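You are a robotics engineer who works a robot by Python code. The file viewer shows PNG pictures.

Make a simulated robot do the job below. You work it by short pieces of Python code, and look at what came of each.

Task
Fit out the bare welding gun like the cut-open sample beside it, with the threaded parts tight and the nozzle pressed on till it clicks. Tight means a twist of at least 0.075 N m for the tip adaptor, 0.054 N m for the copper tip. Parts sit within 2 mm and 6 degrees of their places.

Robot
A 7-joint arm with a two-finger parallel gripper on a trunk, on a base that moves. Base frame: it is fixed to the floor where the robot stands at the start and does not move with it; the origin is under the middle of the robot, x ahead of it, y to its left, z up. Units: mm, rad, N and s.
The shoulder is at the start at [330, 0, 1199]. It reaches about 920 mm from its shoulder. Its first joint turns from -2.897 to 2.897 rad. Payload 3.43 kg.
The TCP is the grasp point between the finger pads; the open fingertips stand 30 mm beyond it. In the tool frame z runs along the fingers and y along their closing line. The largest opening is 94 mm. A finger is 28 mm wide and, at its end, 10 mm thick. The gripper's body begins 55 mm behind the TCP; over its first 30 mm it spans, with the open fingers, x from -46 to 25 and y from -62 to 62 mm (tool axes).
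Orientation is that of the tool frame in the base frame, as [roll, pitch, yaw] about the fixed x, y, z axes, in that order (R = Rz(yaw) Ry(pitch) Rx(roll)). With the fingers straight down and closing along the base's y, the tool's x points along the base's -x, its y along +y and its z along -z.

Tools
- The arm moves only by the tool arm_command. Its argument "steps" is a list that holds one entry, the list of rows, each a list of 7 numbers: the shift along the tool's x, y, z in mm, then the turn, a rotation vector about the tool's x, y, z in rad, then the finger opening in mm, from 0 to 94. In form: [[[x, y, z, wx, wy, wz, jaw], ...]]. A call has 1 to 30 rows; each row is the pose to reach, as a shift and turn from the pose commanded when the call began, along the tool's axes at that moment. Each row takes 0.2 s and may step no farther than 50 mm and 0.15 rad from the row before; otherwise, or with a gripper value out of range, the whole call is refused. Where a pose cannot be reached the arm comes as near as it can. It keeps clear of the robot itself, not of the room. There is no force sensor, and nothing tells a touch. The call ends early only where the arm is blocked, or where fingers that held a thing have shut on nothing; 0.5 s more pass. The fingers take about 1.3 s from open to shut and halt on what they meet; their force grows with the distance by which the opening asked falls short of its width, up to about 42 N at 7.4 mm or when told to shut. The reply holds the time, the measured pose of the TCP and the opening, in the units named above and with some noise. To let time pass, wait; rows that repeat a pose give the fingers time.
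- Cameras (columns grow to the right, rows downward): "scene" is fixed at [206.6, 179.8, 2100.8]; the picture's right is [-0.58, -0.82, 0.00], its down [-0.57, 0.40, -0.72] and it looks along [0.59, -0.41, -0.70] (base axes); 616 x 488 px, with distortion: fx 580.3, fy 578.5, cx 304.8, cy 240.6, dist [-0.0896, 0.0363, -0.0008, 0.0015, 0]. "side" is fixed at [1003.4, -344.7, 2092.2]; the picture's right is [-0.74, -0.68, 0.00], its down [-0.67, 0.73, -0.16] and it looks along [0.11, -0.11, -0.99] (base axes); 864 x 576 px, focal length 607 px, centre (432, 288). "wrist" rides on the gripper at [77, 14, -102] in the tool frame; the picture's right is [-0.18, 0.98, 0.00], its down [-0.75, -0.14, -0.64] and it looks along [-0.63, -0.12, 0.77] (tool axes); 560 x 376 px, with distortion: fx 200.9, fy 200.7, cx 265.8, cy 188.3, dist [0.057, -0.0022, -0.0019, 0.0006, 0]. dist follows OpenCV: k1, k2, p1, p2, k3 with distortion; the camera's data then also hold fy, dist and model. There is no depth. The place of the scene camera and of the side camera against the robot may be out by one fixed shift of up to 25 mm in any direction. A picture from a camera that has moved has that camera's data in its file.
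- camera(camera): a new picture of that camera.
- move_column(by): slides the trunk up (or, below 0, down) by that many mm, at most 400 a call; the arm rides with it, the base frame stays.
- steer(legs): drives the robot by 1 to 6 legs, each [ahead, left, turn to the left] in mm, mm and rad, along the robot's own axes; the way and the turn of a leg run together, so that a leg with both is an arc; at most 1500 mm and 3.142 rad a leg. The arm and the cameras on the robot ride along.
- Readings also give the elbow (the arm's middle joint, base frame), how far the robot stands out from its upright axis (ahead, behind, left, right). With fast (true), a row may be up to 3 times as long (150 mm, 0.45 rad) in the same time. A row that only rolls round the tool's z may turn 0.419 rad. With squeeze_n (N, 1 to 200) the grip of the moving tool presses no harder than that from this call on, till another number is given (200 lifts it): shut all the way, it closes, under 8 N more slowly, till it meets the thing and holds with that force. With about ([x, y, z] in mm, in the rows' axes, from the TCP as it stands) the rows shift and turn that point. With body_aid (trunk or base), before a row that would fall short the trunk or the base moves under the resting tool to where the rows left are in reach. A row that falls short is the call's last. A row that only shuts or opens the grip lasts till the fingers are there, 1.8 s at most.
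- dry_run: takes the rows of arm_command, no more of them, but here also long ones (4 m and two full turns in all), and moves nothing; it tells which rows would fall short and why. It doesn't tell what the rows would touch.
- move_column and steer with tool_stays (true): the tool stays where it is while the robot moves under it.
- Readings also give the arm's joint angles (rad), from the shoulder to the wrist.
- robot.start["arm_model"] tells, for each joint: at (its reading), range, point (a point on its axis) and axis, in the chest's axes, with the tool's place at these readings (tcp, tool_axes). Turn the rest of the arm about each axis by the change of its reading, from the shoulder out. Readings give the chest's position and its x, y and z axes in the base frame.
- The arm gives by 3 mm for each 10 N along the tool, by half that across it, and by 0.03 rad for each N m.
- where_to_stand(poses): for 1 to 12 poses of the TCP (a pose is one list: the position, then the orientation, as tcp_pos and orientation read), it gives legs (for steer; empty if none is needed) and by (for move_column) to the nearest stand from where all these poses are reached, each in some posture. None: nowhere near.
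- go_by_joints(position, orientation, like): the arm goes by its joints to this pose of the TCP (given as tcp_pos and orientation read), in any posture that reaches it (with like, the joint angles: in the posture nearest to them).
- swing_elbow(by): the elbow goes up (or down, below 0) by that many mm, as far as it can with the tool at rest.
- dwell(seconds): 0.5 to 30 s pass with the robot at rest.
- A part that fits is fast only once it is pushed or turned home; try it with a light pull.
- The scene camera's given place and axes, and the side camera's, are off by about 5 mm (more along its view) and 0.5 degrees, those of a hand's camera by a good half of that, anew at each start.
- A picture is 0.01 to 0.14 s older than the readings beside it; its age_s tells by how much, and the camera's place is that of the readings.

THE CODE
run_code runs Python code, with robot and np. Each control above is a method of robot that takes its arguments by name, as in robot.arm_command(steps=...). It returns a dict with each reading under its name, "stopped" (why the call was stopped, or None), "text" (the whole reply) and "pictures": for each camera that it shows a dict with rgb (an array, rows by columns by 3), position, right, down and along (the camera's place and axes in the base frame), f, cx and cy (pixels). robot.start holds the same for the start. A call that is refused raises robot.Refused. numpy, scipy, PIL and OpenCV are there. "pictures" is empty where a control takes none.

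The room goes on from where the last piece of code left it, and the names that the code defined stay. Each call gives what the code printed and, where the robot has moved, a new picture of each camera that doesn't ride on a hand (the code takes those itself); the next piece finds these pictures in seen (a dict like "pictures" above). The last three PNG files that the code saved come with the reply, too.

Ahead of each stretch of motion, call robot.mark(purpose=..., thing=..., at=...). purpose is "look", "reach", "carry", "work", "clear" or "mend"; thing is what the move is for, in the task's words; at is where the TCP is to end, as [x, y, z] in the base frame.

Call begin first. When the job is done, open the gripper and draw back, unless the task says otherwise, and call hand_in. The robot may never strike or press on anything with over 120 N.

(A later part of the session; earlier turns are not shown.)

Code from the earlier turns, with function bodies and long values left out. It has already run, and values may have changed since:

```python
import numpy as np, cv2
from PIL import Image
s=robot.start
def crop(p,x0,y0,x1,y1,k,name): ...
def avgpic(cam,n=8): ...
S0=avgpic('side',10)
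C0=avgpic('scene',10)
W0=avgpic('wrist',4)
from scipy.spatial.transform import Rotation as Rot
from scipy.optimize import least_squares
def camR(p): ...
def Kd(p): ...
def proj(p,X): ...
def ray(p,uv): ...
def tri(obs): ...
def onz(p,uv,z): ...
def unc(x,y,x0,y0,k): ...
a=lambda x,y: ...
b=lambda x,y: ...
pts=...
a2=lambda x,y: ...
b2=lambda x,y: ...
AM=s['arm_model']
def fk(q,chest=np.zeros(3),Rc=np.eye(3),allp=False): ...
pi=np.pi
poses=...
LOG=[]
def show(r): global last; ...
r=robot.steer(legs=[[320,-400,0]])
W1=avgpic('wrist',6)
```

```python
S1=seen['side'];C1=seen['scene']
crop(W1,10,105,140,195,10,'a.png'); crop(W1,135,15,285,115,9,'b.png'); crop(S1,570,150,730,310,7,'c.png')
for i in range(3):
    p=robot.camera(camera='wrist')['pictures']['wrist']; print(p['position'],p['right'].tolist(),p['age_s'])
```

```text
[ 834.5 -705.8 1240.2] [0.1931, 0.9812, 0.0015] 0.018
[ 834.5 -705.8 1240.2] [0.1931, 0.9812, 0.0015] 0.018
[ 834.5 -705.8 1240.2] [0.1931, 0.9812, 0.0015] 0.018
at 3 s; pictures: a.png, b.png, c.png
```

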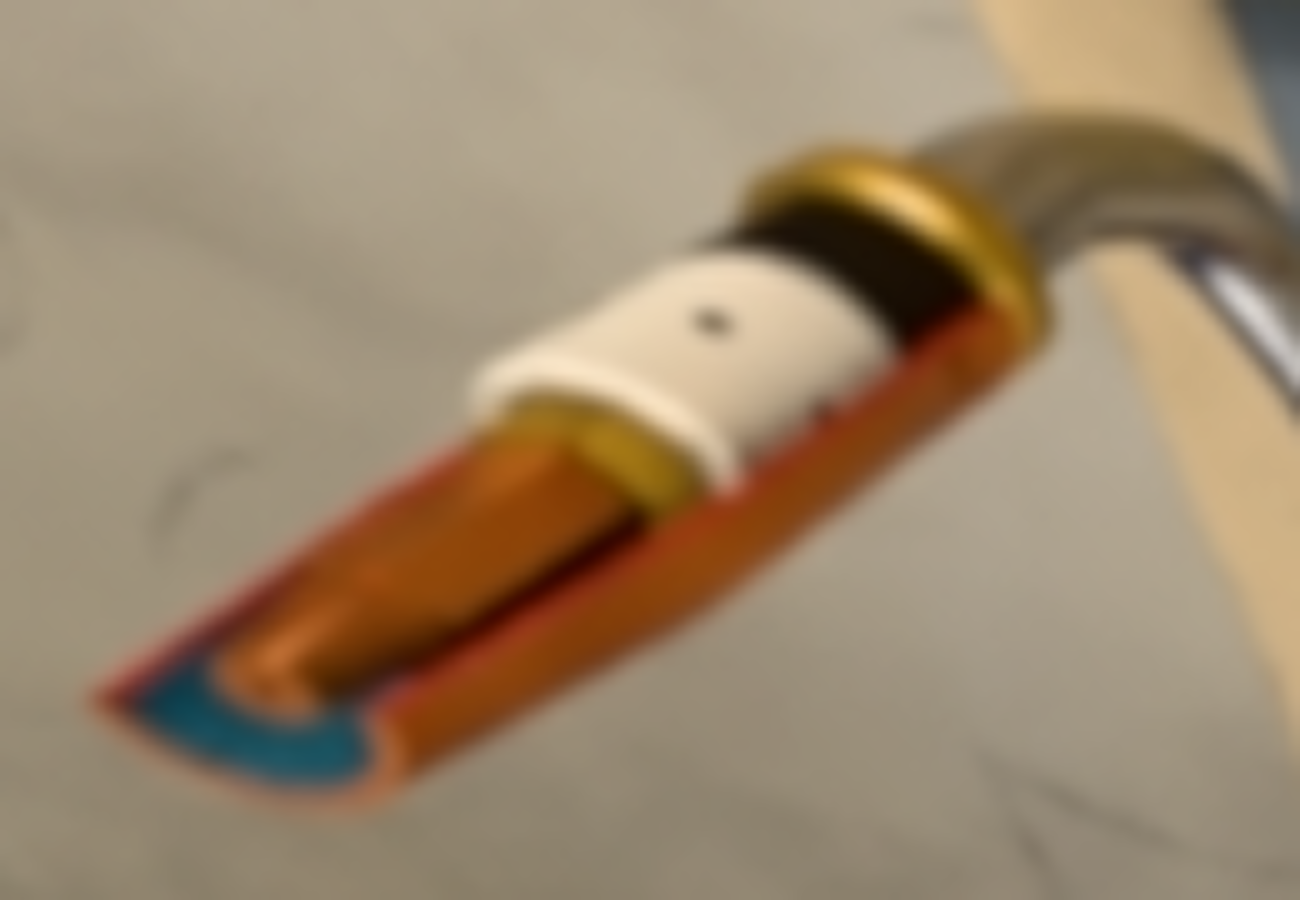

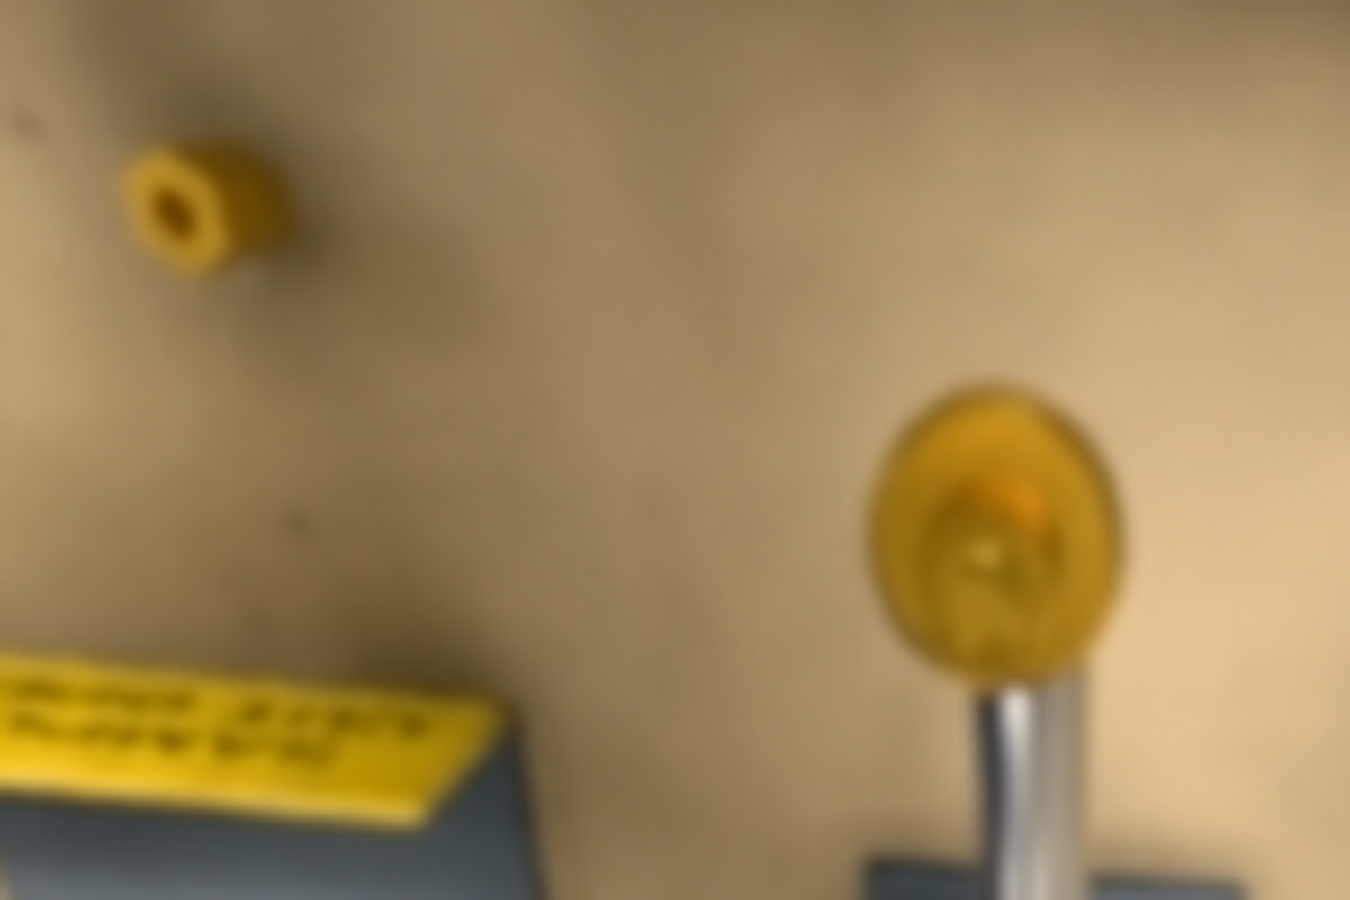

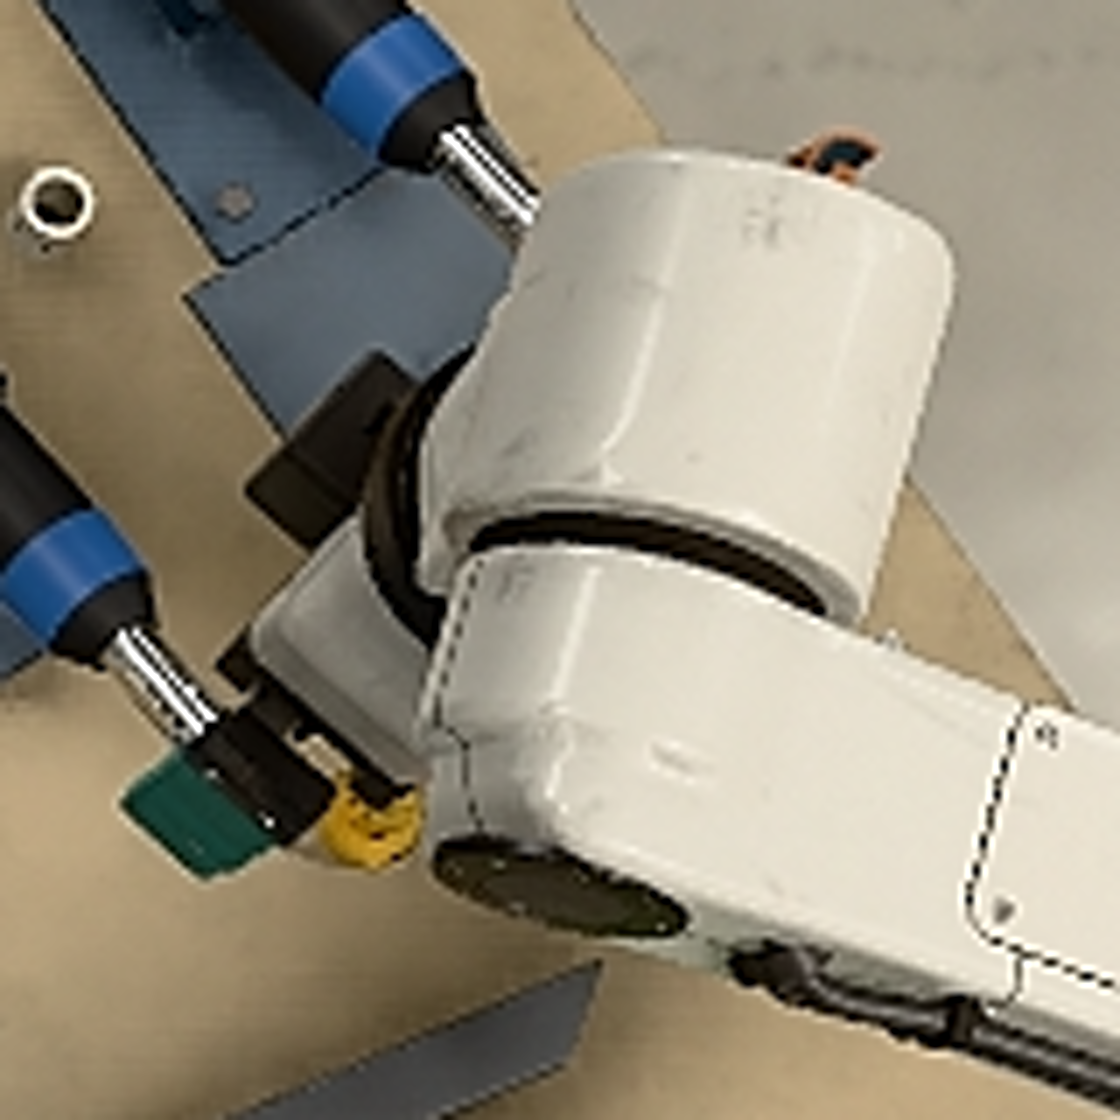

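```python
from scipy import ndimage as ndi
def gray(p): 
    return (p['rgbf'] if 'rgbf' in p else p['rgb'].astype(np.float32)).mean(2)
g=gray(S0); m=(g<60); m[:295]=0;m[500:]=0;m[:,:335]=0;m[:,545:]=0
lab,n=ndi.label(m); H=[]
for i in range(1,n+1):
    A=(lab==i).sum()
    if 35<A<80: H.append(ndi.center_of_mass(lab==i)[::-1])
H=np.array(H); print(len(H))
for k,(u,v) in {'pl1':((324,388),(220,306)),'pl2':((485,288),(347,273)),'pl3':((398,511),(248,392)),'b tl':((250,264),(204,193)),'b tr':((473,149),(352,167)),'b bl':((320,353),(222,298)),'b br':((500,258),(364,268)),
 'pin1':((419,411),(283,322)),'pin2':((464,383),(321,311)),'clampA':((557,204),(404,235)),'clampB':((603,136),(440,208)),'blueA':((580,232),(417,245)),'blueB':((627,161),(453,217))}.items(): print(k,*tri([(S0,u),(C0,v)]))
HX=np.array([onz(S0,h,905) for h in H]); print(HX)
def overlay(p,X,box=None,k=2.5,name='a.png',labels=None,col=(255,0,0),r=2):
    h,w=p['rgb'].shape[:2]; x0,y0,x1,y1=box or (0,0,w,h)
    c=cv2.resize(np.ascontiguousarray(p['rgb'][y0:y1,x0:x1]),None,fx=k,fy=k,interpolation=cv2.INTER_CUBIC)
    uv=proj(p,X) if np.shape(X)[1]==3 else np.array(X)
    for i,q in enumerate(uv):
        x=(q[0]-x0+.5)*k-.5;y=(q[1]-y0+.5)*k-.5
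        if abs(x)<1e4 and abs(y)<1e4:
            cv2.circle(c,(int(round(x*16)),int(round(y*16))),int(r*16),col,-1,cv2.LINE_AA,4)
            if labels is not None: cv2.putText(c,str(labels[i]),(int(x)+4,int(y)-4),0,0.45,col,1,cv2.LINE_AA)
    if name: Image.fromarray(c).save(name)
    return c
overlay(W1,HX,labels=range(len(HX)),name='a.png');overlay(C0,HX,box=(200,260,400,410),k=6,labels=range(len(HX)),name='b.png');overlay(W0,HX,labels=range(len(HX)),name='c.png');
```

```text
36
pl1 [1148.466 -200.578  900.694] [array([ 2.55, -0.59]), array([-1.86, -0.18])]
pl2 [1051.231 -557.728  893.467] [array([ 1.53, -0.4 ]), array([-1.11,  0.11])]
pl3 [ 886.417 -128.558  888.925] [array([ 2.22, -0.6 ]), array([-1.82, -0.07])]
b tl [1350.951 -289.077 1114.246] [array([ 3.3 , -0.55]), array([-1.96, -0.34])]
b tr [1215.404 -687.024 1109.631] [array([ 3.59, -1.03]), array([-2.21,  0.31])]
b bl [1211.086 -237.71   847.877] [array([ 1.66, -0.37]), array([-1.2 , -0.11])]
b br [1070.925 -636.63   848.068] [array([ 2.75, -0.72]), array([-1.98,  0.25])]
pin1 [ 983.937 -294.627  934.446] [array([ 2.53, -0.62]), array([-1.93, -0.01])]
pin2 [ 955.936 -391.235  937.711] [array([ 3.33, -0.8 ]), array([-2.51,  0.12])]
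clampA [1058.323 -778.163  915.877] [array([ 1.18, -0.36]), array([-0.8 ,  0.17])]
clampB [1082.585 -949.947  919.121] [array([ 1.58, -0.57]), array([-1.01,  0.3 ])]
blueA [ 986.536 -756.887  943.299] [array([ 1.89, -0.56]), array([-1.28,  0.29])]
blueB [1012.267 -929.81   943.013] [array([ 1.57, -0.55]), array([-1.  ,  0.31])]
[[1030.962 -508.618  905.   ]
 [1043.855 -460.607  905.   ]
 [ 982.778 -495.748  905.   ]
 [ 941.071 -525.935  905.   ]
 [1057.151 -412.713  905.   ]
 [ 995.932 -447.503  905.   ]
 [1069.883 -364.149  905.   ]
 [ 934.827 -482.263  905.   ]
 [1008.916 -399.505  905.   ]
 [1083.164 -316.461  905.   ]
 [ 947.861 -434.269  905.   ]
 [1021.781 -351.171  905.   ]
 [ 886.567 -469.346  905.   ]
 [1096.146 -268.434  905.   ]
 [1035.117 -303.252  905.   ]
 [ 899.901 -421.213  905.   ]
 [1109.362 -220.371  905.   ]
 [ 974.243 -338.34   905.   ]
 [ 838.627 -456.132  905.   ]
 [1048.562 -255.473  905.   ]
 [ 913.163 -373.195  905.   ]
 [ 851.845 -408.444  905.   ]
 [1061.292 -207.285  905.   ]
 [ 926.119 -325.018  905.   ]
 [1000.306 -242.311  905.   ]
 [ 865.076 -360.035  905.   ]
 [ 939.116 -277.237  905.   ]
 [1013.336 -194.24   905.   ]
 [1040.572 -159.532  905.   ]
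 [ 878.082 -311.82   905.   ]
 [ 952.141 -229.136  905.   ]
 [1009.431 -151.251  905.   ]
 [ 891.172 -264.123  905.   ]
 [ 964.94  -181.182  905.   ]
 [ 904.122 -216.087  905.   ]
 [ 917.096 -167.986  905.   ]]
at 3 s; pictures: a.png, b.png, c.png
```

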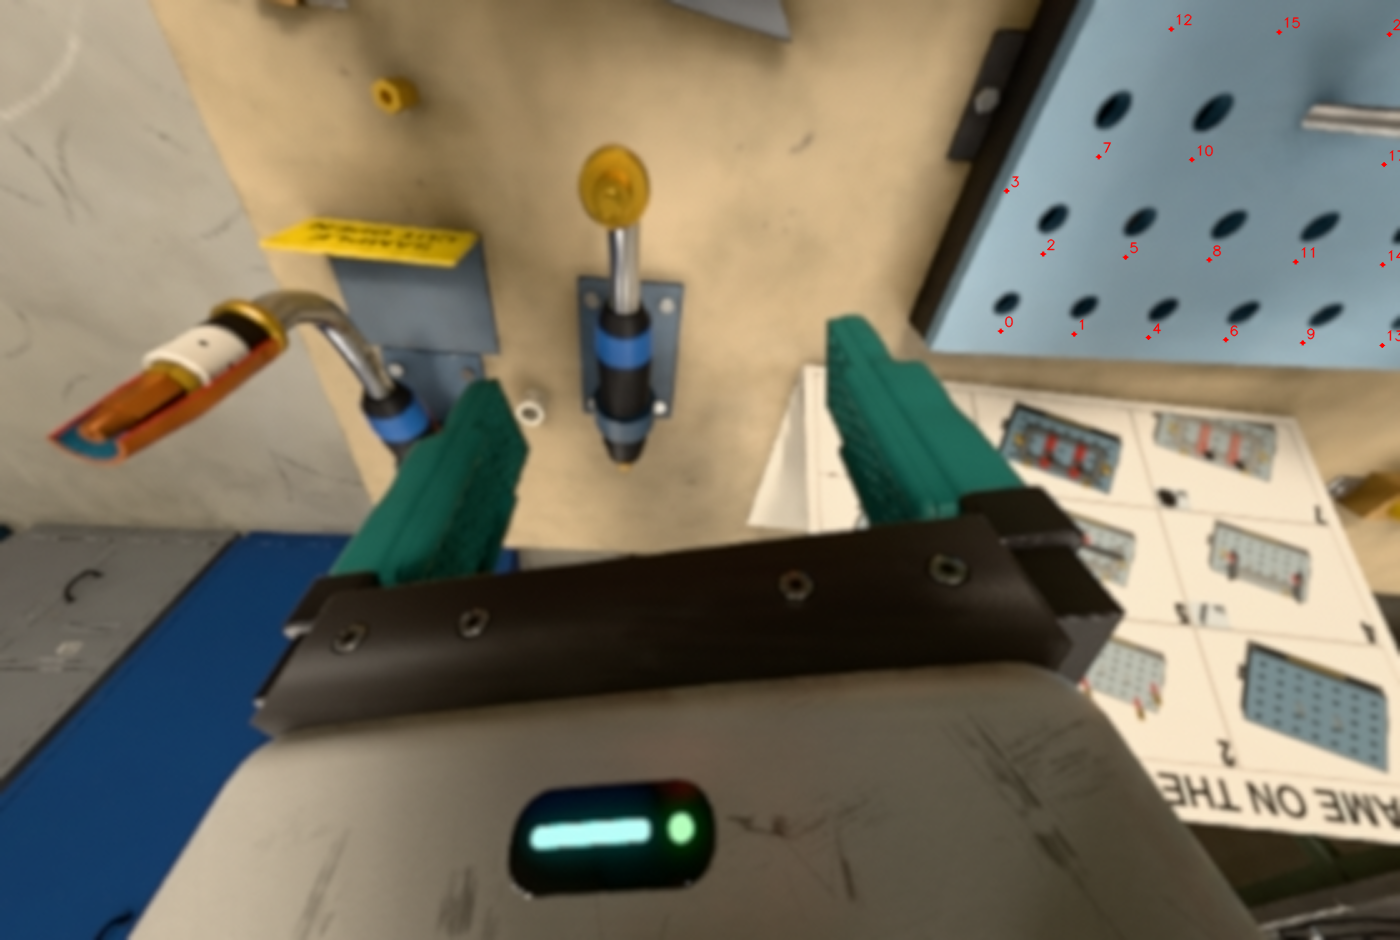

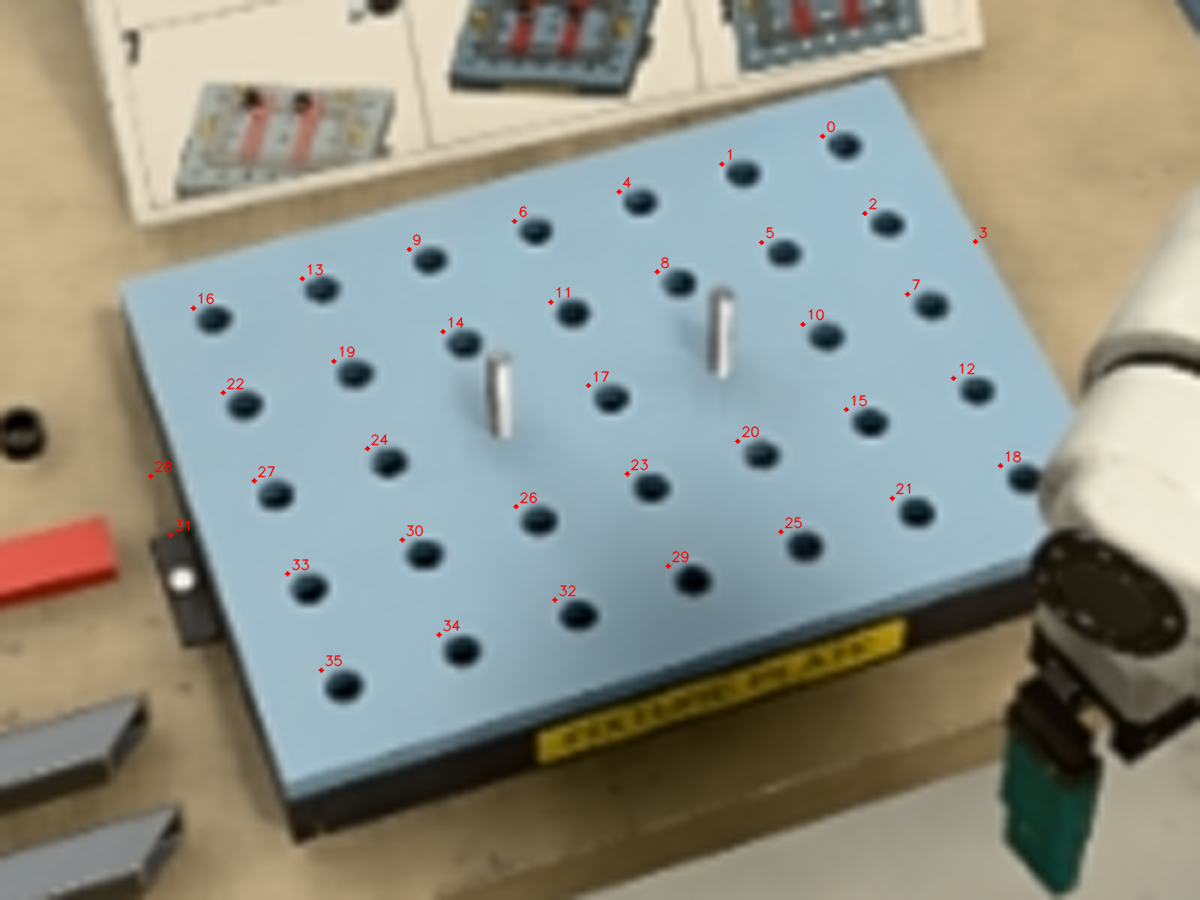

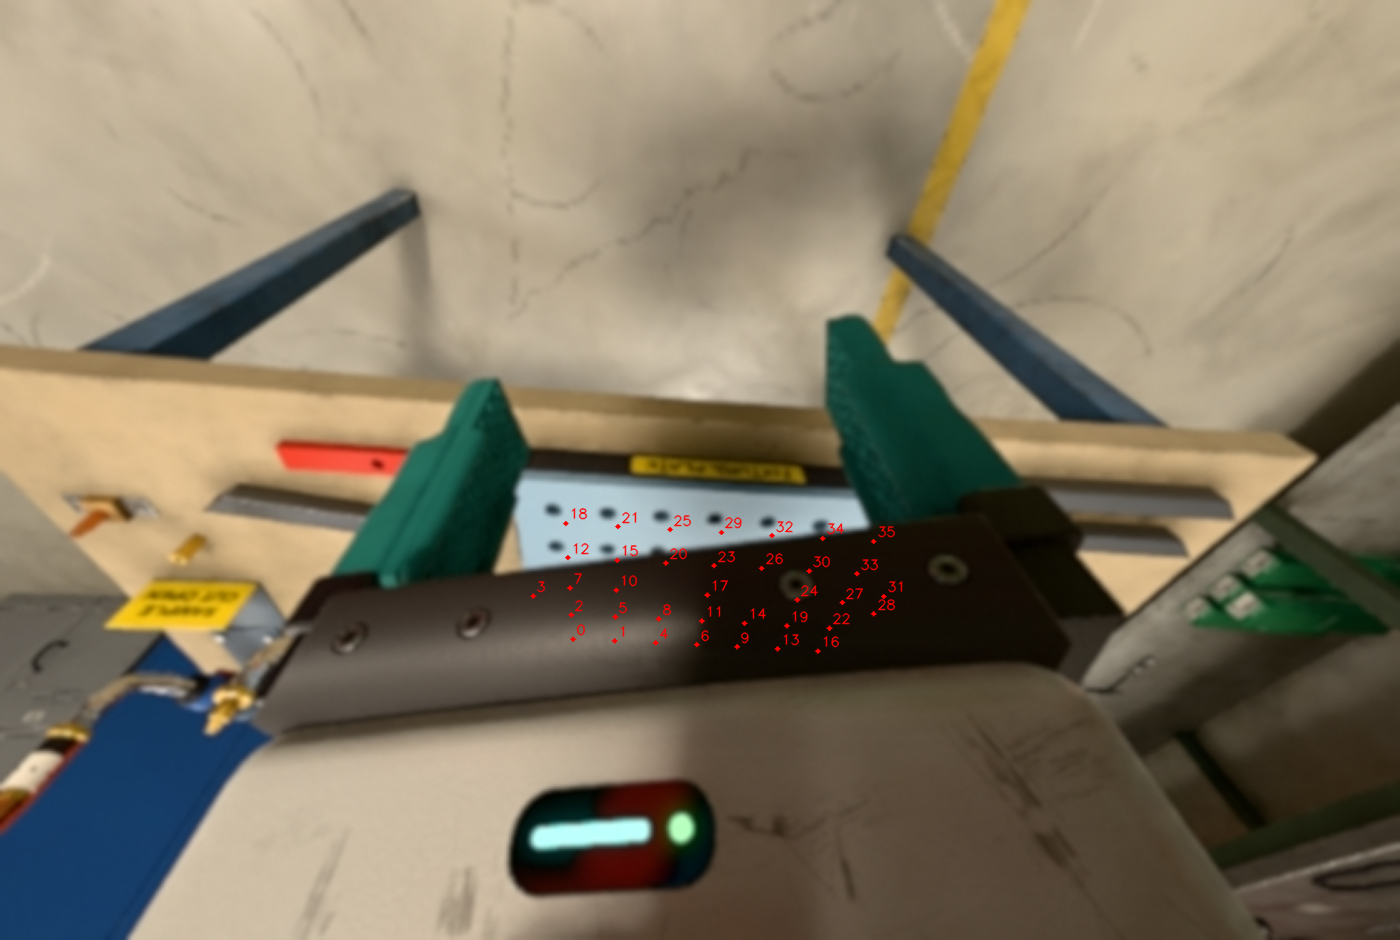

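```python
def Rrpy(o): return Rot.from_euler('xyz',o).as_matrix()
def rv(w): return Rot.from_rotvec(np.array(w,float)).as_matrix()
def lg(R): return Rot.from_matrix(R).as_rotvec()
Rt0=Rrpy(s['orientation']); w0=s['pictures']['wrist']
HE_R0=Rt0.T@camR(w0).T; HE_t0=Rt0.T@(w0['position']-np.array(s['tcp_pos'])); print(HE_R0.T,HE_t0)
def setpose(p,pos,Rwc):
    q=dict(p); q['position']=np.array(pos,float); q['right'],q['down'],q['along']=Rwc[:,0],Rwc[:,1],Rwc[:,2]; return q
def tool_from_pic(p):
    R=camR(p).T@HE_R0.T; return p['position']-R@HE_t0,R
V={}
def addview(name,p,reading=None,fixed=False,sig=(0.5,0.0012)):
    if fixed: V[name]=dict(pic=p,fixed=True,p0=p['position'].copy(),R0=camR(p).T,d=np.zeros(6),sig=(15,0.009))
    else:
        t,R=tool_from_pic(p)
        if reading is not None:
            t2=np.array(reading['tcp_pos']);R2=Rrpy(reading['orientation'])
            print(name,'pic-reading',t-t2,lg(R@R2.T)*1000)
            t=(t+t2)/2;R=rv(lg(R@R2.T)/2)@R2
        V[name]=dict(pic=p,fixed=False,p0=t,R0=R,d=np.zeros(6),sig=sig,reading=reading)
HE=np.zeros(6)
def toolpose(n,d=None):
    v=V[n]; d=v['d'] if d is None else d
    return v['p0']+d[:3],rv(d[3:]/1000)@v['R0']
def he(h=None):
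    h=HE if h is None else h
    return HE_t0+h[:3],rv(h[3:]/1000)@HE_R0
def cam(n,d=None,h=None):
    t,R=toolpose(n,d)
    if V[n]['fixed']: return setpose(V[n]['pic'],t,R)
    ht,hR=he(h); return setpose(V[n]['pic'],t+R@ht,R@hR)
addview('S0',S0,fixed=True);addview('C0',C0,fixed=True);addview('W0',W0,s,sig=(2,0.003));addview('W1',W1,LOG[0])
GR=np.array([974.2,-338.3,905,np.radians(-15.2),50.])
def holeX(i,j,G=None):
    G=GR if G is None else G
    c,s_=np.cos(G[3]),np.sin(G[3]); return np.array([G[0]+G[4]*(c*i-s_*j),G[1]+G[4]*(s_*i+c*j),G[2]])
HOLES=[(i,j) for i in range(-2,3) for j in range(-3,4) if (i,j) not in((0,1),(0,-1))]
def circ(C,r,ax=(0,0,1),n=48,a0=0):
    ax=np.array(ax,float);ax/=np.linalg.norm(ax);e1=np.array([1,0,0])-ax[0]*ax;e1/=np.linalg.norm(e1);e2=np.cross(ax,e1)
    t=a0+np.arange(n)*2*np.pi/n; return np.array(C)+r*(np.outer(np.cos(t),e1)+np.outer(np.sin(t),e2))
def samp(img,uv,order=3):
    uv=np.asarray(uv)
    if img.ndim==3: return np.stack([samp(img[...,c],uv,order) for c in range(img.shape[2])],-1)
    mx=uv[...,0].astype(np.float32).reshape(-1,uv.shape[-2]);my=uv[...,1].astype(np.float32).reshape(-1,uv.shape[-2])
    x0=int(max(0,mx.min()-6));y0=int(max(0,my.min()-6));x1=int(max(x0+2,mx.max()+7));y1=int(max(y0+2,my.max()+7))
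    return ndi.map_coordinates(img[y0:y1,x0:x1],[my-y0,mx-x0],order=order,mode='nearest').reshape(uv.shape[:-1])
def fit_blob(p,C,r,init=None,sign=1,rng=2.0,img=None,ax=(0,0,1)):
    # edge fit of a projected circle by a 2D shift; returns image place of its centre
    g=gray(p) if img is None else img; c0=proj(p,C)[0]; e=proj(p,circ(C,r,ax,32)); sh=np.zeros(2) if init is None else np.array(init)-c0
    t=np.roll(e,-1,0)-np.roll(e,1,0); nn=np.stack([t[:,1],-t[:,0]],1); nn/=np.linalg.norm(nn,axis=1)[:,None]; nn*=np.sign(((e-c0)*nn).sum(1))[:,None]
    ss=np.arange(-rng,rng+.01,.1); dr=0
    for it in range(4):
        q=e+sh
        if q.min()<3 or q[:,0].max()>g.shape[1]-4 or q[:,1].max()>g.shape[0]-4: return None
        pr=samp(g,q[:,None]+ss[None,:,None]*nn[:,None]); d=sign*np.gradient(pr,axis=1)*10
        w=np.clip(d-0.6*d.max(1)[:,None],0,None)+1e-9; o=(w*ss).sum(1)/w.sum(1)
        A=np.c_[nn,np.ones(len(nn))]; x=np.linalg.lstsq(A,o,rcond=None)[0]; sh=sh+x[:2]
    return c0+sh,np.std(A@x-o),x[2],np.percentile(d.max(1),10)
OBS={}  # (view,point)->(uv,sigma)
def find_holes(n,G=None,shift=None,verbose=False):
    p=cam(n);g=gray(p);cnt=0
    for h in HOLES:
        X=holeX(*h,G); OBS.pop((n,h),None)
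        if (X-p['position'])@p['along']<30: continue
        c=proj(p,X)[0]+(0 if shift is None else np.array(shift))
        if not(5<c[0]<g.shape[1]-5 and 5<c[1]<g.shape[0]-5): continue
        f=fit_blob(p,X,8,c,img=g)
        if f is None: continue
        e=proj(p,circ(X,17,n=24))+f[0]-proj(p,X)[0]; col=samp(p['rgb'].astype(float),e[None],1)[0]
        ok=f[1]<0.25 and abs(f[2])<0.8 and f[3]>12 and (col[:,2]-col[:,0]).min()>5 and col[:,0].min()>45
        if verbose: print(h,f,ok)
        if ok: OBS[(n,h)]=(f[0],0.12);cnt+=1
    return cnt
print(find_holes('S0'),find_holes('C0',shift=(3.6,2.0)))
PT={}
def ob(n,k,uv,sg=0.5): OBS[(n,k)]=(np.array(uv,float),sg)
f25=lambda x,y:unc(x,y,0,0,2.5)
for h,xy in {(0,-3):(1113,110),(0,-2):(1213,113),(1,-3):(1053,219),(1,-2):(1140,222),(1,-1):(1229,224),(1,0):(1320,227),(2,-3):(1007,303),(2,-2):(1084,306),(2,-1):(1163,309),(2,0):(1244,312),(2,1):(1326,315)}.items():
    f=fit_blob(cam('W1'),holeX(*h),8,f25(*xy)); ob('W1',h,f[0],0.12)
for h,xy in {(-2,-3):(553,510),(-2,-2):(607,513),(-2,-1):(661,516),(-2,0):(715,519),(-2,1):(768,522),(-1,-3):(556,546),(-1,-2):(607,549)}.items():
    f=fit_blob(cam('W0'),holeX(*h),8,f25(*xy)); ob('W0',h,f[0],0.3)
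for k,(u,v) in pts.items():
    if k in('sign tr','stud top','sample collar','collar'): continue
    ob('S0',k,u);ob('C0',k,v);PT[k]=tri([(S0,u),(C0,v)])[0]
ob('S0','ring',unc(837,204,235,400,11),.3);ob('C0','ring',unc(821,268,135,310,12),.3)
ob('S0','nozzle top',unc(196,624,235,400,11),.3);ob('C0','nozzle top',unc(264,235,135,310,12),.3)
c7=lambda x,y:unc(x,y,0,180,7)
ob('W0','adaptor top',c7(498,303));ob('W0','tip top',c7(208,238));ob('W1','adaptor top',unc(173,210,135,15,9),.3)
ob('W1','diff top',f25(529,413));ob('W1','plate c1',f25(672,417));ob('W1','plate c2',f25(685,283));ob('W1','sample tip',unc(268,688,10,105,10))
def ba(verbose=True,views=None,fixHE=False):
    global HE,GR
    vn=[n for n in V if any(k[0]==n for k in OBS)]; pn=[k for k in PT if sum(o[1]==k for o in OBS)>=2]
    x0=np.concatenate([HE,GR*[1,1,1,1000,1]]+[V[n]['d'] for n in vn]+[PT[k] for k in pn]); o=11+6*len(vn)
    byv={n:[(k[1],)+v for k,v in OBS.items() if k[0]==n and (isinstance(k[1],tuple) or k[1] in pn)] for n in vn}
    def res(x,det=False):
        h=x[:6];G=x[6:11]/[1,1,1,1000,1];P=dict(zip(pn,x[o:].reshape(-1,3)));P.update({k:holeX(*k,G) for k in HOLES});R=[h[:3]/3.0,h[3:]/5.,[(G[4]-50)/0.02]];D={}
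        for i,n in enumerate(vn):
            d=x[11+6*i:17+6*i];sg=V[n]['sig'];R+=[d[:3]/sg[0],d[3:]/1000/sg[1]]
            e=proj(cam(n,d,h),[P[b[0]] for b in byv[n]])-np.array([b[1] for b in byv[n]]);D[n]=e
            z=(e/np.array([b[2] for b in byv[n]])[:,None]).ravel(); R.append(np.sign(z)*np.sqrt(2*4*(np.sqrt(1+z*z/4)-1)))
        for f in EXTRA: R.append(np.atleast_1d(f(h,P)))
        return D if det else np.concatenate(R)
    so=least_squares(res,x0,method='lm'); x=so.x
    HE=x[:6].copy();GR=x[6:11]/[1,1,1,1000,1]
    for i,n in enumerate(vn): V[n]['d']=x[11+6*i:17+6*i].copy()
    sd=np.sqrt(np.diag(np.linalg.inv(so.jac.T@so.jac)))
    for i,k in enumerate(pn): PT[k]=x[o+3*i:o+3*i+3].copy()
    D=res(x,True); print('cost',so.cost,'HE',HE,'+-',sd[:6],'GR',GR,sd[6:9])
    if verbose:
        for n in vn: print(n,V[n]['d'],'rms',np.sqrt((D[n]**2).mean()).round(2),len(D[n]),[(b[0],e.round(1).tolist()) for b,e in zip(byv[n],D[n]) if np.abs(e).max()>2.5*b[2]])
        for i,k in enumerate(pn): print(k,PT[k],sd[o+3*i:o+3*i+3])
EXTRA=[]
ba()
```

```text
[[-0.184  0.983  0.001]
 [-0.753 -0.141 -0.642]
 [-0.631 -0.12   0.766]] [  77.09    13.985 -101.785]
W0 pic-reading [0. 0. 0.] [ 0. -0. -0.]
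W1 pic-reading [-1.298  1.429 -0.299] [ 2.254 -2.367  1.801]
33 31
cost 18.63921393521788 HE [-0.699  0.282  0.729  0.091 -1.945 -0.822] +- [2.893 2.89  2.888 1.572 1.936 3.004] GR [ 954.65  -340.636  907.066   -0.265   50.   ] [3.123 2.989 2.966]
S0 [-12.205  -4.809   6.365   2.084   5.946   0.977] rms 0.08 46 []
C0 [-5.109 -2.531 11.822  3.973  5.065  1.406] rms 0.11 44 []
W0 [ 0.706  0.422 -0.802  1.274  0.001  0.434] rms 0.07 9 []
W1 [-0.025 -0.018  0.03  -0.216 -0.107 -0.027] rms 0.09 16 []
adaptor top [ 833.292 -862.04   886.936] [3.055 3.126 3.445]
tip top [ 775.847 -902.96   898.509] [3.165 3.312 3.447]
sample tip [ 899.733 -906.619 1100.892] [3.073 3.278 3.154]
sign bl [ 911.814 -853.144  860.757] [3.204 3.494 4.261]
diff top [1046.612 -864.657  879.837] [3.265 3.354 3.839]
plate c1 [1085.346 -749.166  861.498] [3.214 3.232 3.693]
plate c2 [ 971.366 -718.235  860.831] [3.117 3.12  3.707]
plate2 c1 [1111.678 -923.492  859.385] [3.386 3.859 4.672]
table far r [ 1188.67  -1085.716   858.262] [3.684 4.494 5.061]
table near r [ 613.478 -929.513  850.321] [3.249 3.516 3.998]
table far l [1494.938   63.866  866.388] [4.188 3.788 4.205]
ring [1115.136 -132.868  864.34 ] [3.438 3.146 3.358]
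nozzle top [1138.962  -22.096  934.376] [3.58  3.17  3.282]
at 3 s; pictures: none, as the robot has not moved
```

```python
RD=np.diag([-1.,1,-1])
def Rz(a): return rv([0,0,a])
CMD=dict(p=np.array([912.0,-720.5,1139.0]),R=Rz(-0.0100)@RD,jaw=94.)
from scipy.interpolate import PchipInterpolator, CubicSpline
def plan(wps,step=42,rstep=0.13,ease=True,blend=40,jawfrac=(0,0.7),nmin=1):
    # wps: list of (p,R or None,jaw or None); rounded polyline, eased
    P=[CMD['p']];Rs=[CMD['R']];jaw=CMD['jaw']
    for w in wps:
        P.append(np.array(w[0],float));Rs.append(Rs[-1] if w[1] is None else w[1])
        if len(w)>2 and w[2] is not None: jaw=w[2]
    L=[max(np.linalg.norm(P[i+1]-P[i])/step,np.linalg.norm(lg(Rs[i].T@Rs[i+1]))/rstep,1e-6) for i in range(len(P)-1)]
    S=np.r_[0,np.cumsum(L)]
    def lin(u):
        i=min(np.searchsorted(S,u,'right')-1,len(L)-1);f=(u-S[i])/L[i]
        return P[i]+f*(P[i+1]-P[i]),Rs[i]@rv(f*lg(Rs[i].T@Rs[i+1]))
    def at(u):
        for i in range(1,len(P)-1):
            b=min(blend/step,L[i-1]/2,L[i]/2)
            if abs(u-S[i])<b:
                t=(u-S[i]+b)/(2*b);(p1,R1),(p2,R2)=lin(S[i]-b*(1-t)),lin(S[i]+b*t)
                return p1+t*(p2-p1),R1@rv(t*lg(R1.T@R2))
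        return lin(u)
    n=max(nmin,int(np.ceil(S[-1])))
    while True:
        v=np.ones(n)
        if ease: v=np.minimum(1,np.minimum((np.arange(n)+1)/3,(n-np.arange(n))/3))
        if v.sum()>=S[-1]-1e-6: break
        n+=1
    U=np.cumsum(v)/v.sum()*S[-1]; out=[]
    for k,u in enumerate(U):
        f=np.clip(((k+1)/n-jawfrac[0])/(jawfrac[1]-jawfrac[0]),0,1)
        out.append(at(min(u,S[-1]))+(jaw if f>0 else CMD['jaw'],))
    return out
def rows_of(poses):
    return [[float(x) for x in np.r_[CMD['R'].T@(p-CMD['p']),lg(CMD['R'].T@R),j]] for p,R,j in poses]
def run(poses,check=True,**kw):
    rows=rows_of(poses)
    r=robot.arm_command(steps=[rows],**kw)
    CMD['p'],CMD['R'],CMD['jaw']=np.array(poses[-1][0]),poses[-1][1],poses[-1][2]
    show(r); last['cmd']=dict(CMD)
    print('   n',len(rows),'reading-cmd',np.array(r['tcp_pos'])-CMD['p'],lg(Rrpy(r['orientation'])@CMD['R'].T)*1000,'trunk',r['trunk travel left (down, up)'])
    if r['stopped']: print(r['text'])
    return r
def dry(poses):
    r=robot.dry_run(steps=[rows_of(poses)]); print('dry:',r['text']); return r
def look(name,n=6):
    p=avgpic('wrist',n); addview(name,p,last); V[name]['cmd']=dict(CMD); return p
Rring=Rz(0.35)@RD
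pl=plan([([1095,-190,1020],Rring,46)]); print(len(pl)); d=dry(pl); print({k:v for k,v in d.items()})
```

```text
16
dry: every row is in reach
{'stopped': None, 'text': 'every row is in reach', 'every row is in reach': '', 'pictures': {}}
at 3 s; pictures: scene, side
```

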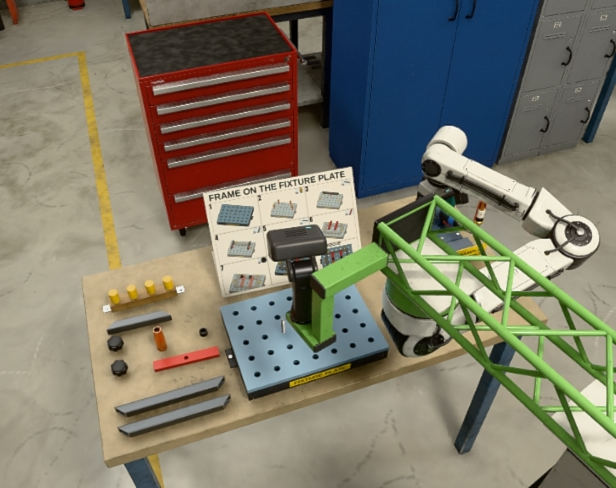

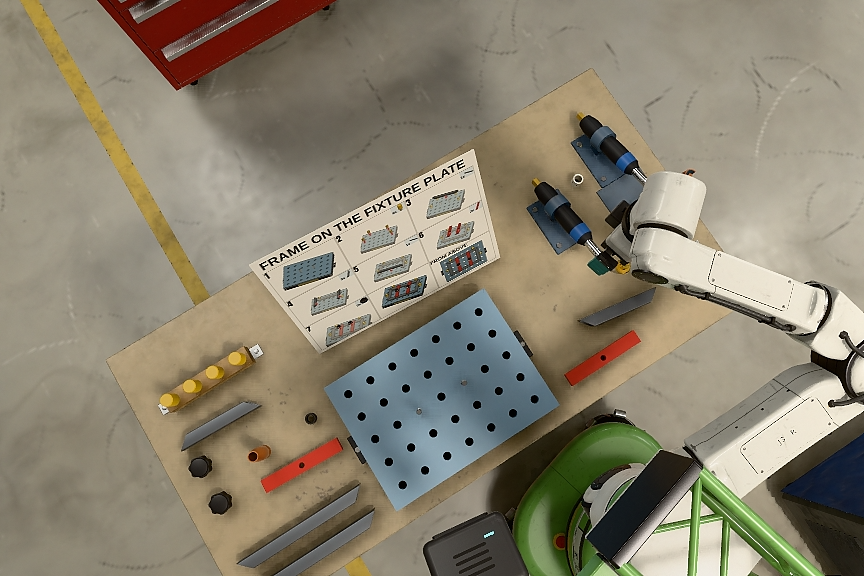

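```python
robot.mark(purpose='reach',thing='black insulator ring',at=[1115,-133,890])
r=run(pl); W2=look('W2'); print(find_holes('W2'))
names=['ring','nozzle top']+HOLES
overlay(cam('W2'),[PT['ring'],PT['nozzle top']]+[holeX(*h) for h in HOLES],labels=names);
```

```text
t 6.8 stop None tcp [1094.3, -190.4, 1018.8] [3.14, -0.003, -2.79] w 45.4 q [0.405, 1.733, -1.616, 2.019, 1.7, -1.459, 1.243] elb [999.3, -520.9, 1257.2] chest [650.1, -407.1, 1199.0]
   n 16 reading-cmd [-0.7 -0.4 -1.2] [0.465 3.365 1.59 ] trunk [-394.0, 216.0]
W2 pic-reading [-0.213  2.161  0.817] [ 2.658 -0.253 -0.99 ]
4
at 7 s; pictures: scene, side, a.png
```

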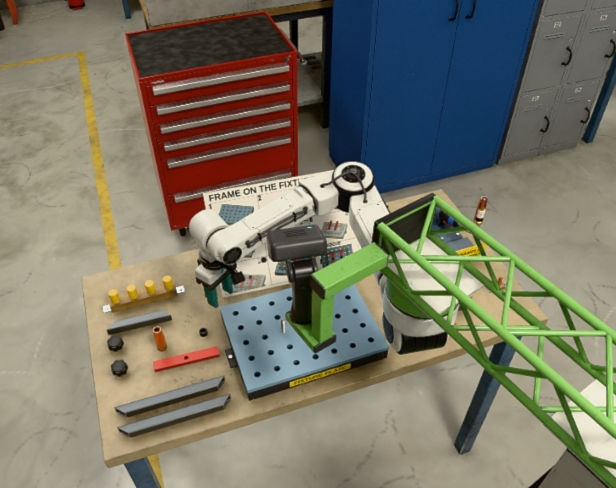

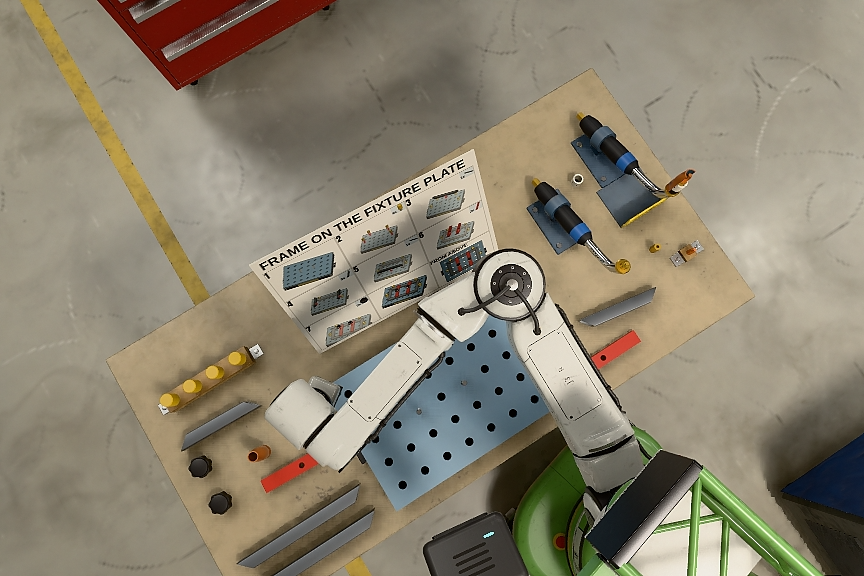

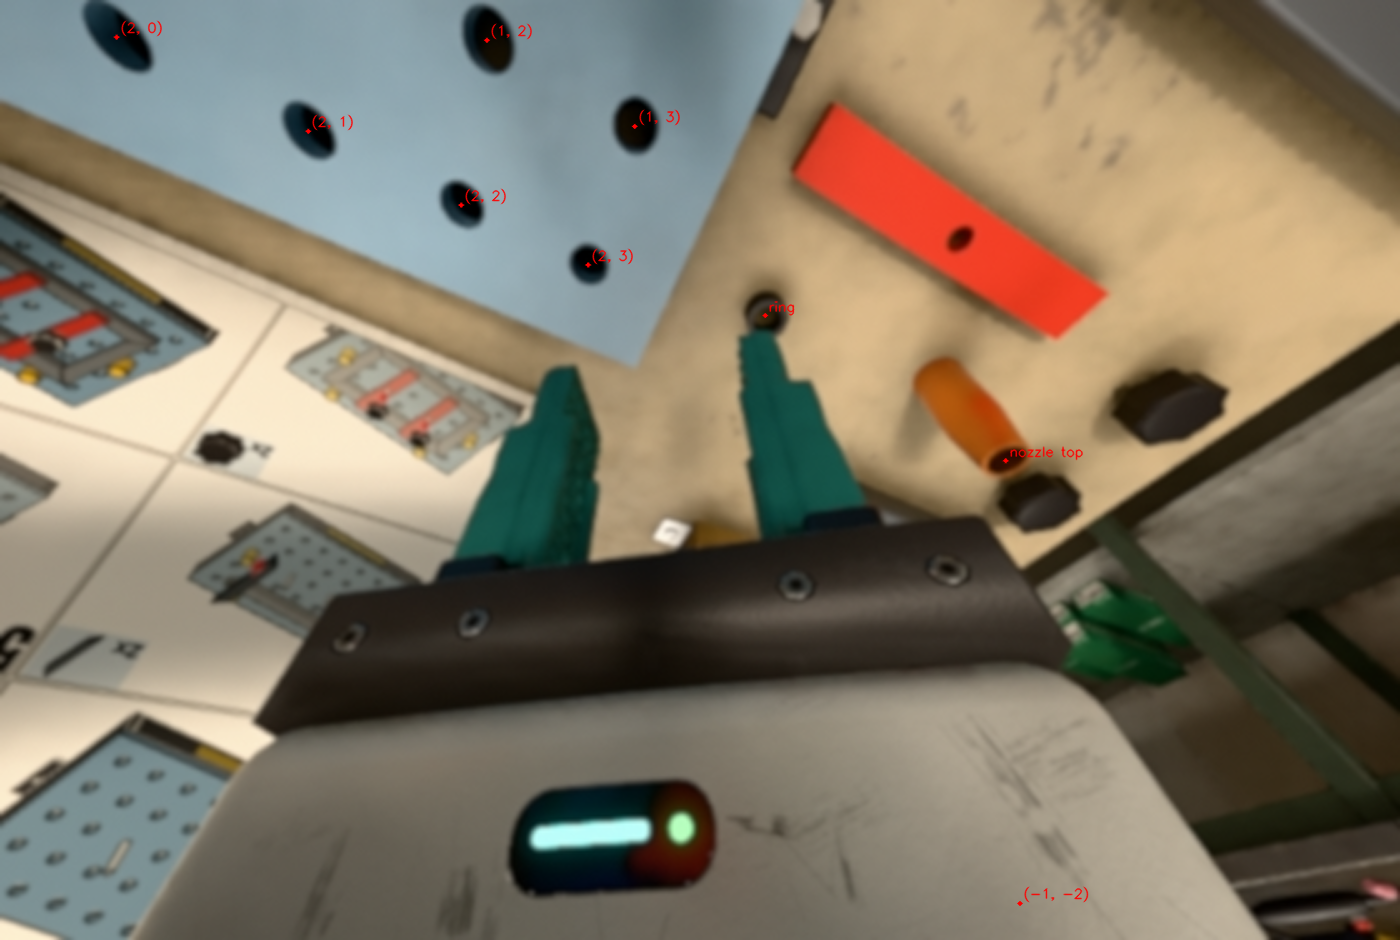

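```python
def toolcam(p,h=None):
    t,R=he(h); return setpose(p,t,R)
def fpts(w): return np.array([[x,sy*(w/2+dy),z] for sy in(-1,1) for x,dy,z in[(0,0,30),(0,10,30),(14,0,30),(-14,0,30),(14,0,0),(-14,0,0),(14,0,-30)]])
A=overlay(toolcam(W2),fpts(45.6),box=(180,110,360,235),k=7,name='a.png')
B=overlay(toolcam(W1),fpts(93.8),box=(130,105,400,240),k=5,name='b.png')
crop(C0,355,355,400,415,16,'c.png')
```

```text
at 7 s; pictures: a.png, b.png, c.png
```

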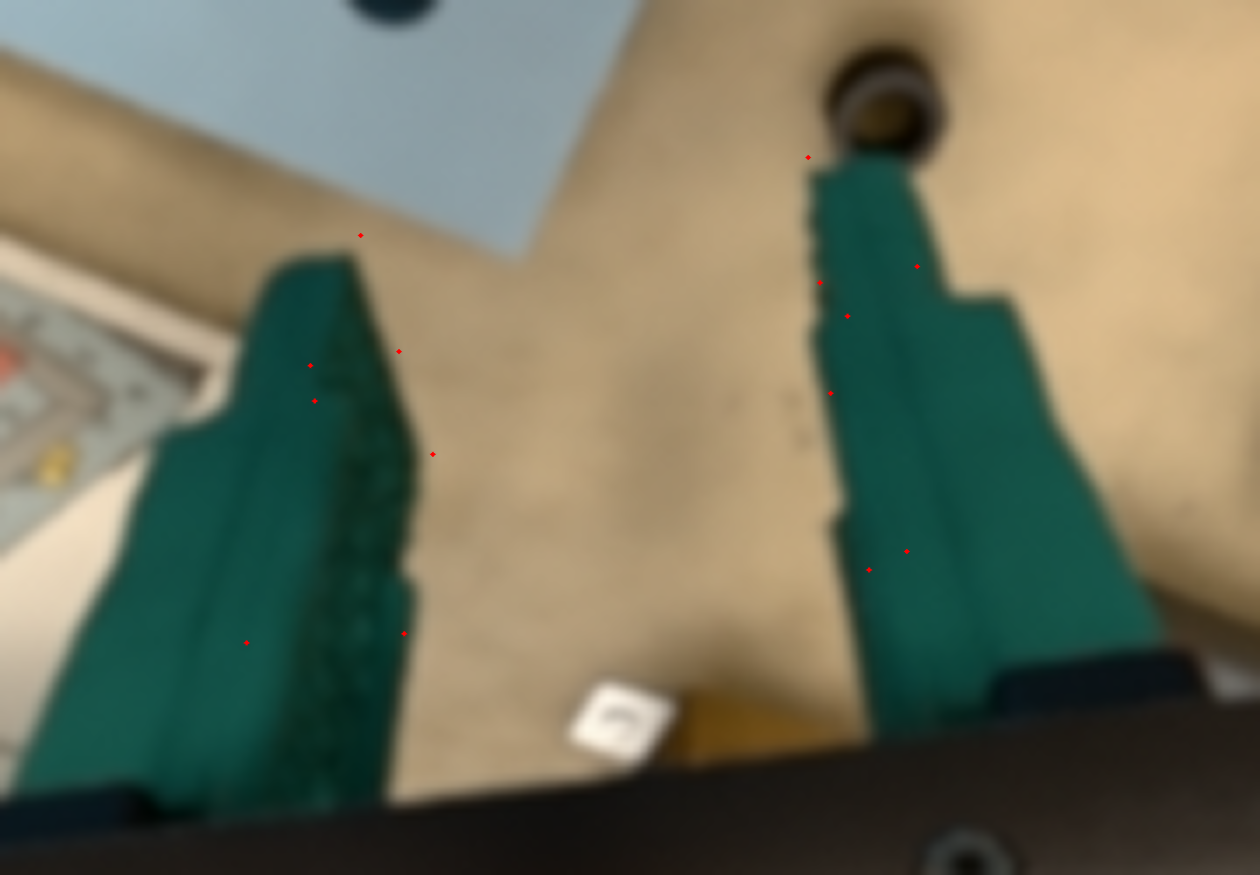

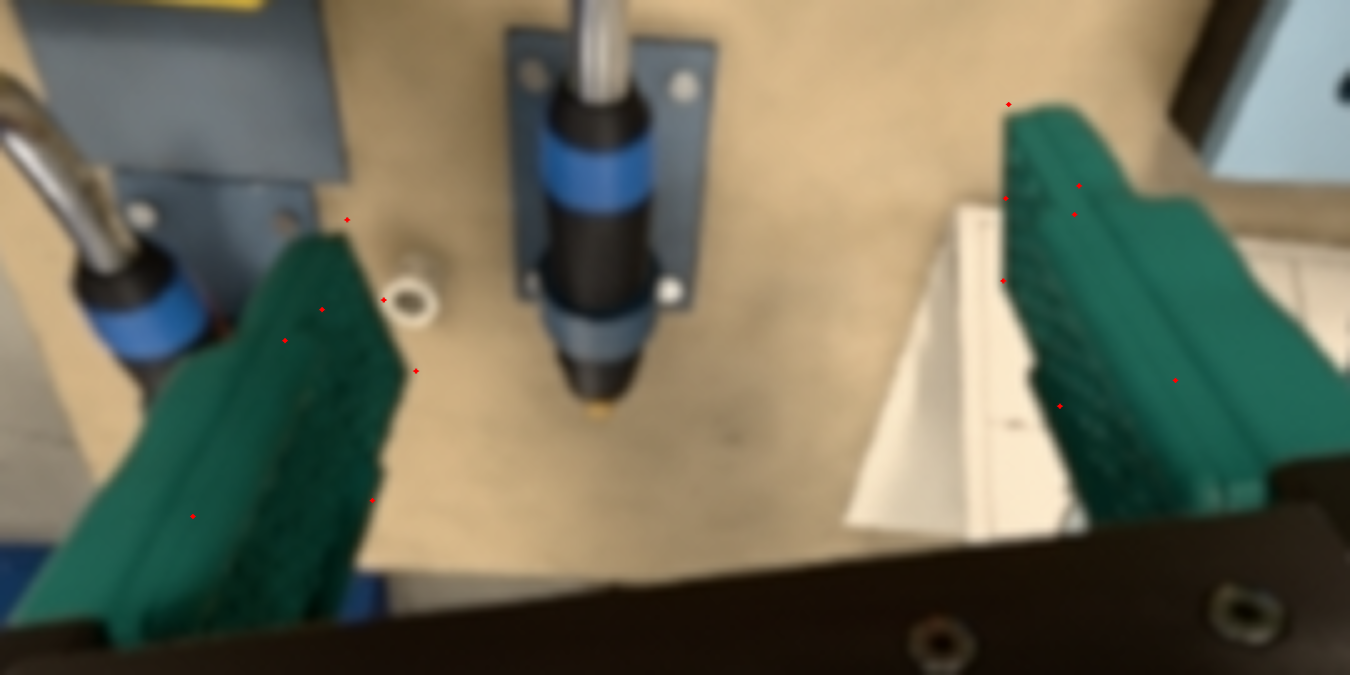

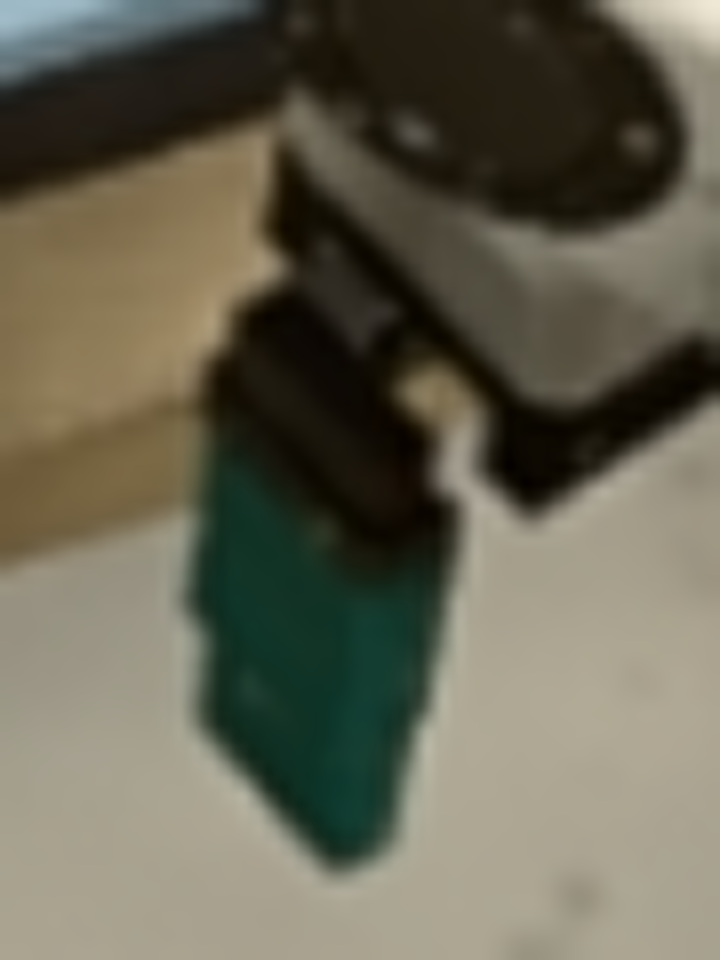

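```python
import inspect
FC=[(93.8,1,-1,unc(344,233,130,105,5)),(93.8,-1,-1,unc(408,374,130,105,5)),(93.8,1,1,unc(1004,116,130,105,5)),(93.8,-1,1,unc(1003,287,130,105,5)),
(45.6,1,-1,unc(353,254,180,110,7)),(45.6,-1,-1,unc(421,458,180,110,7)),(45.6,1,1,unc(808,174,180,110,7))]
PT['fing']=np.array([13.,0,30]); OBS[('x1','fing')]=(0,0);OBS[('x2','fing')]=(0,0)
def fres(h,P):
    a_,d_,z_=P['fing']; X=[[sx*a_,sy*(w/2+d_),z_] for w,sx,sy,u in FC]
    return np.r_[((proj(toolcam(W1,h),X)-np.array([f[3] for f in FC]))/0.5).ravel(),(z_-30)/0.4,d_/1.0]
EXTRA=[fres]
print(find_holes('W2',verbose=True))
for h in [(2,0),(1,2)]: ob('W2',h,fit_blob(cam('W2'),holeX(*h),8)[0],0.15)
ob('W2','nozzle top',f25(1005,460)); ob('W2','ring',unc(885,107,180,110,7))
ba(); print(fres(HE,PT))
```

```text
(1, 3) (array([253.809,  50.18 ]), np.float64(0.06321592012396787), np.float64(-0.5941709315849897), np.float32(41.98859)) True
(2, 1) (array([123.314,  52.178]), np.float64(0.07709884261552222), np.float64(-0.5058679189311173), np.float32(43.18391)) True
(2, 2) (array([184.39 ,  81.745]), np.float64(0.06436034773154331), np.float64(-0.5599129723385387), np.float32(44.052322)) True
(2, 3) (array([235.105, 105.651]), np.float64(0.08138395453168437), np.float64(-0.594684446167531), np.float32(43.511623)) True
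4
Traceback (most recent call last):
  File "code12", line 11, in <module>
    for h in [(2,0),(1,2)]: ob('W2',h,fit_blob(cam('W2'),holeX(*h),8)[0],0.15)
                                      ~~~~~~~~~~~~~~~~~~~~~~~~~~~~~~~^^^
TypeError: 'NoneType' object is not subscriptable
at 7 s; pictures: none, as the robot has not moved
```

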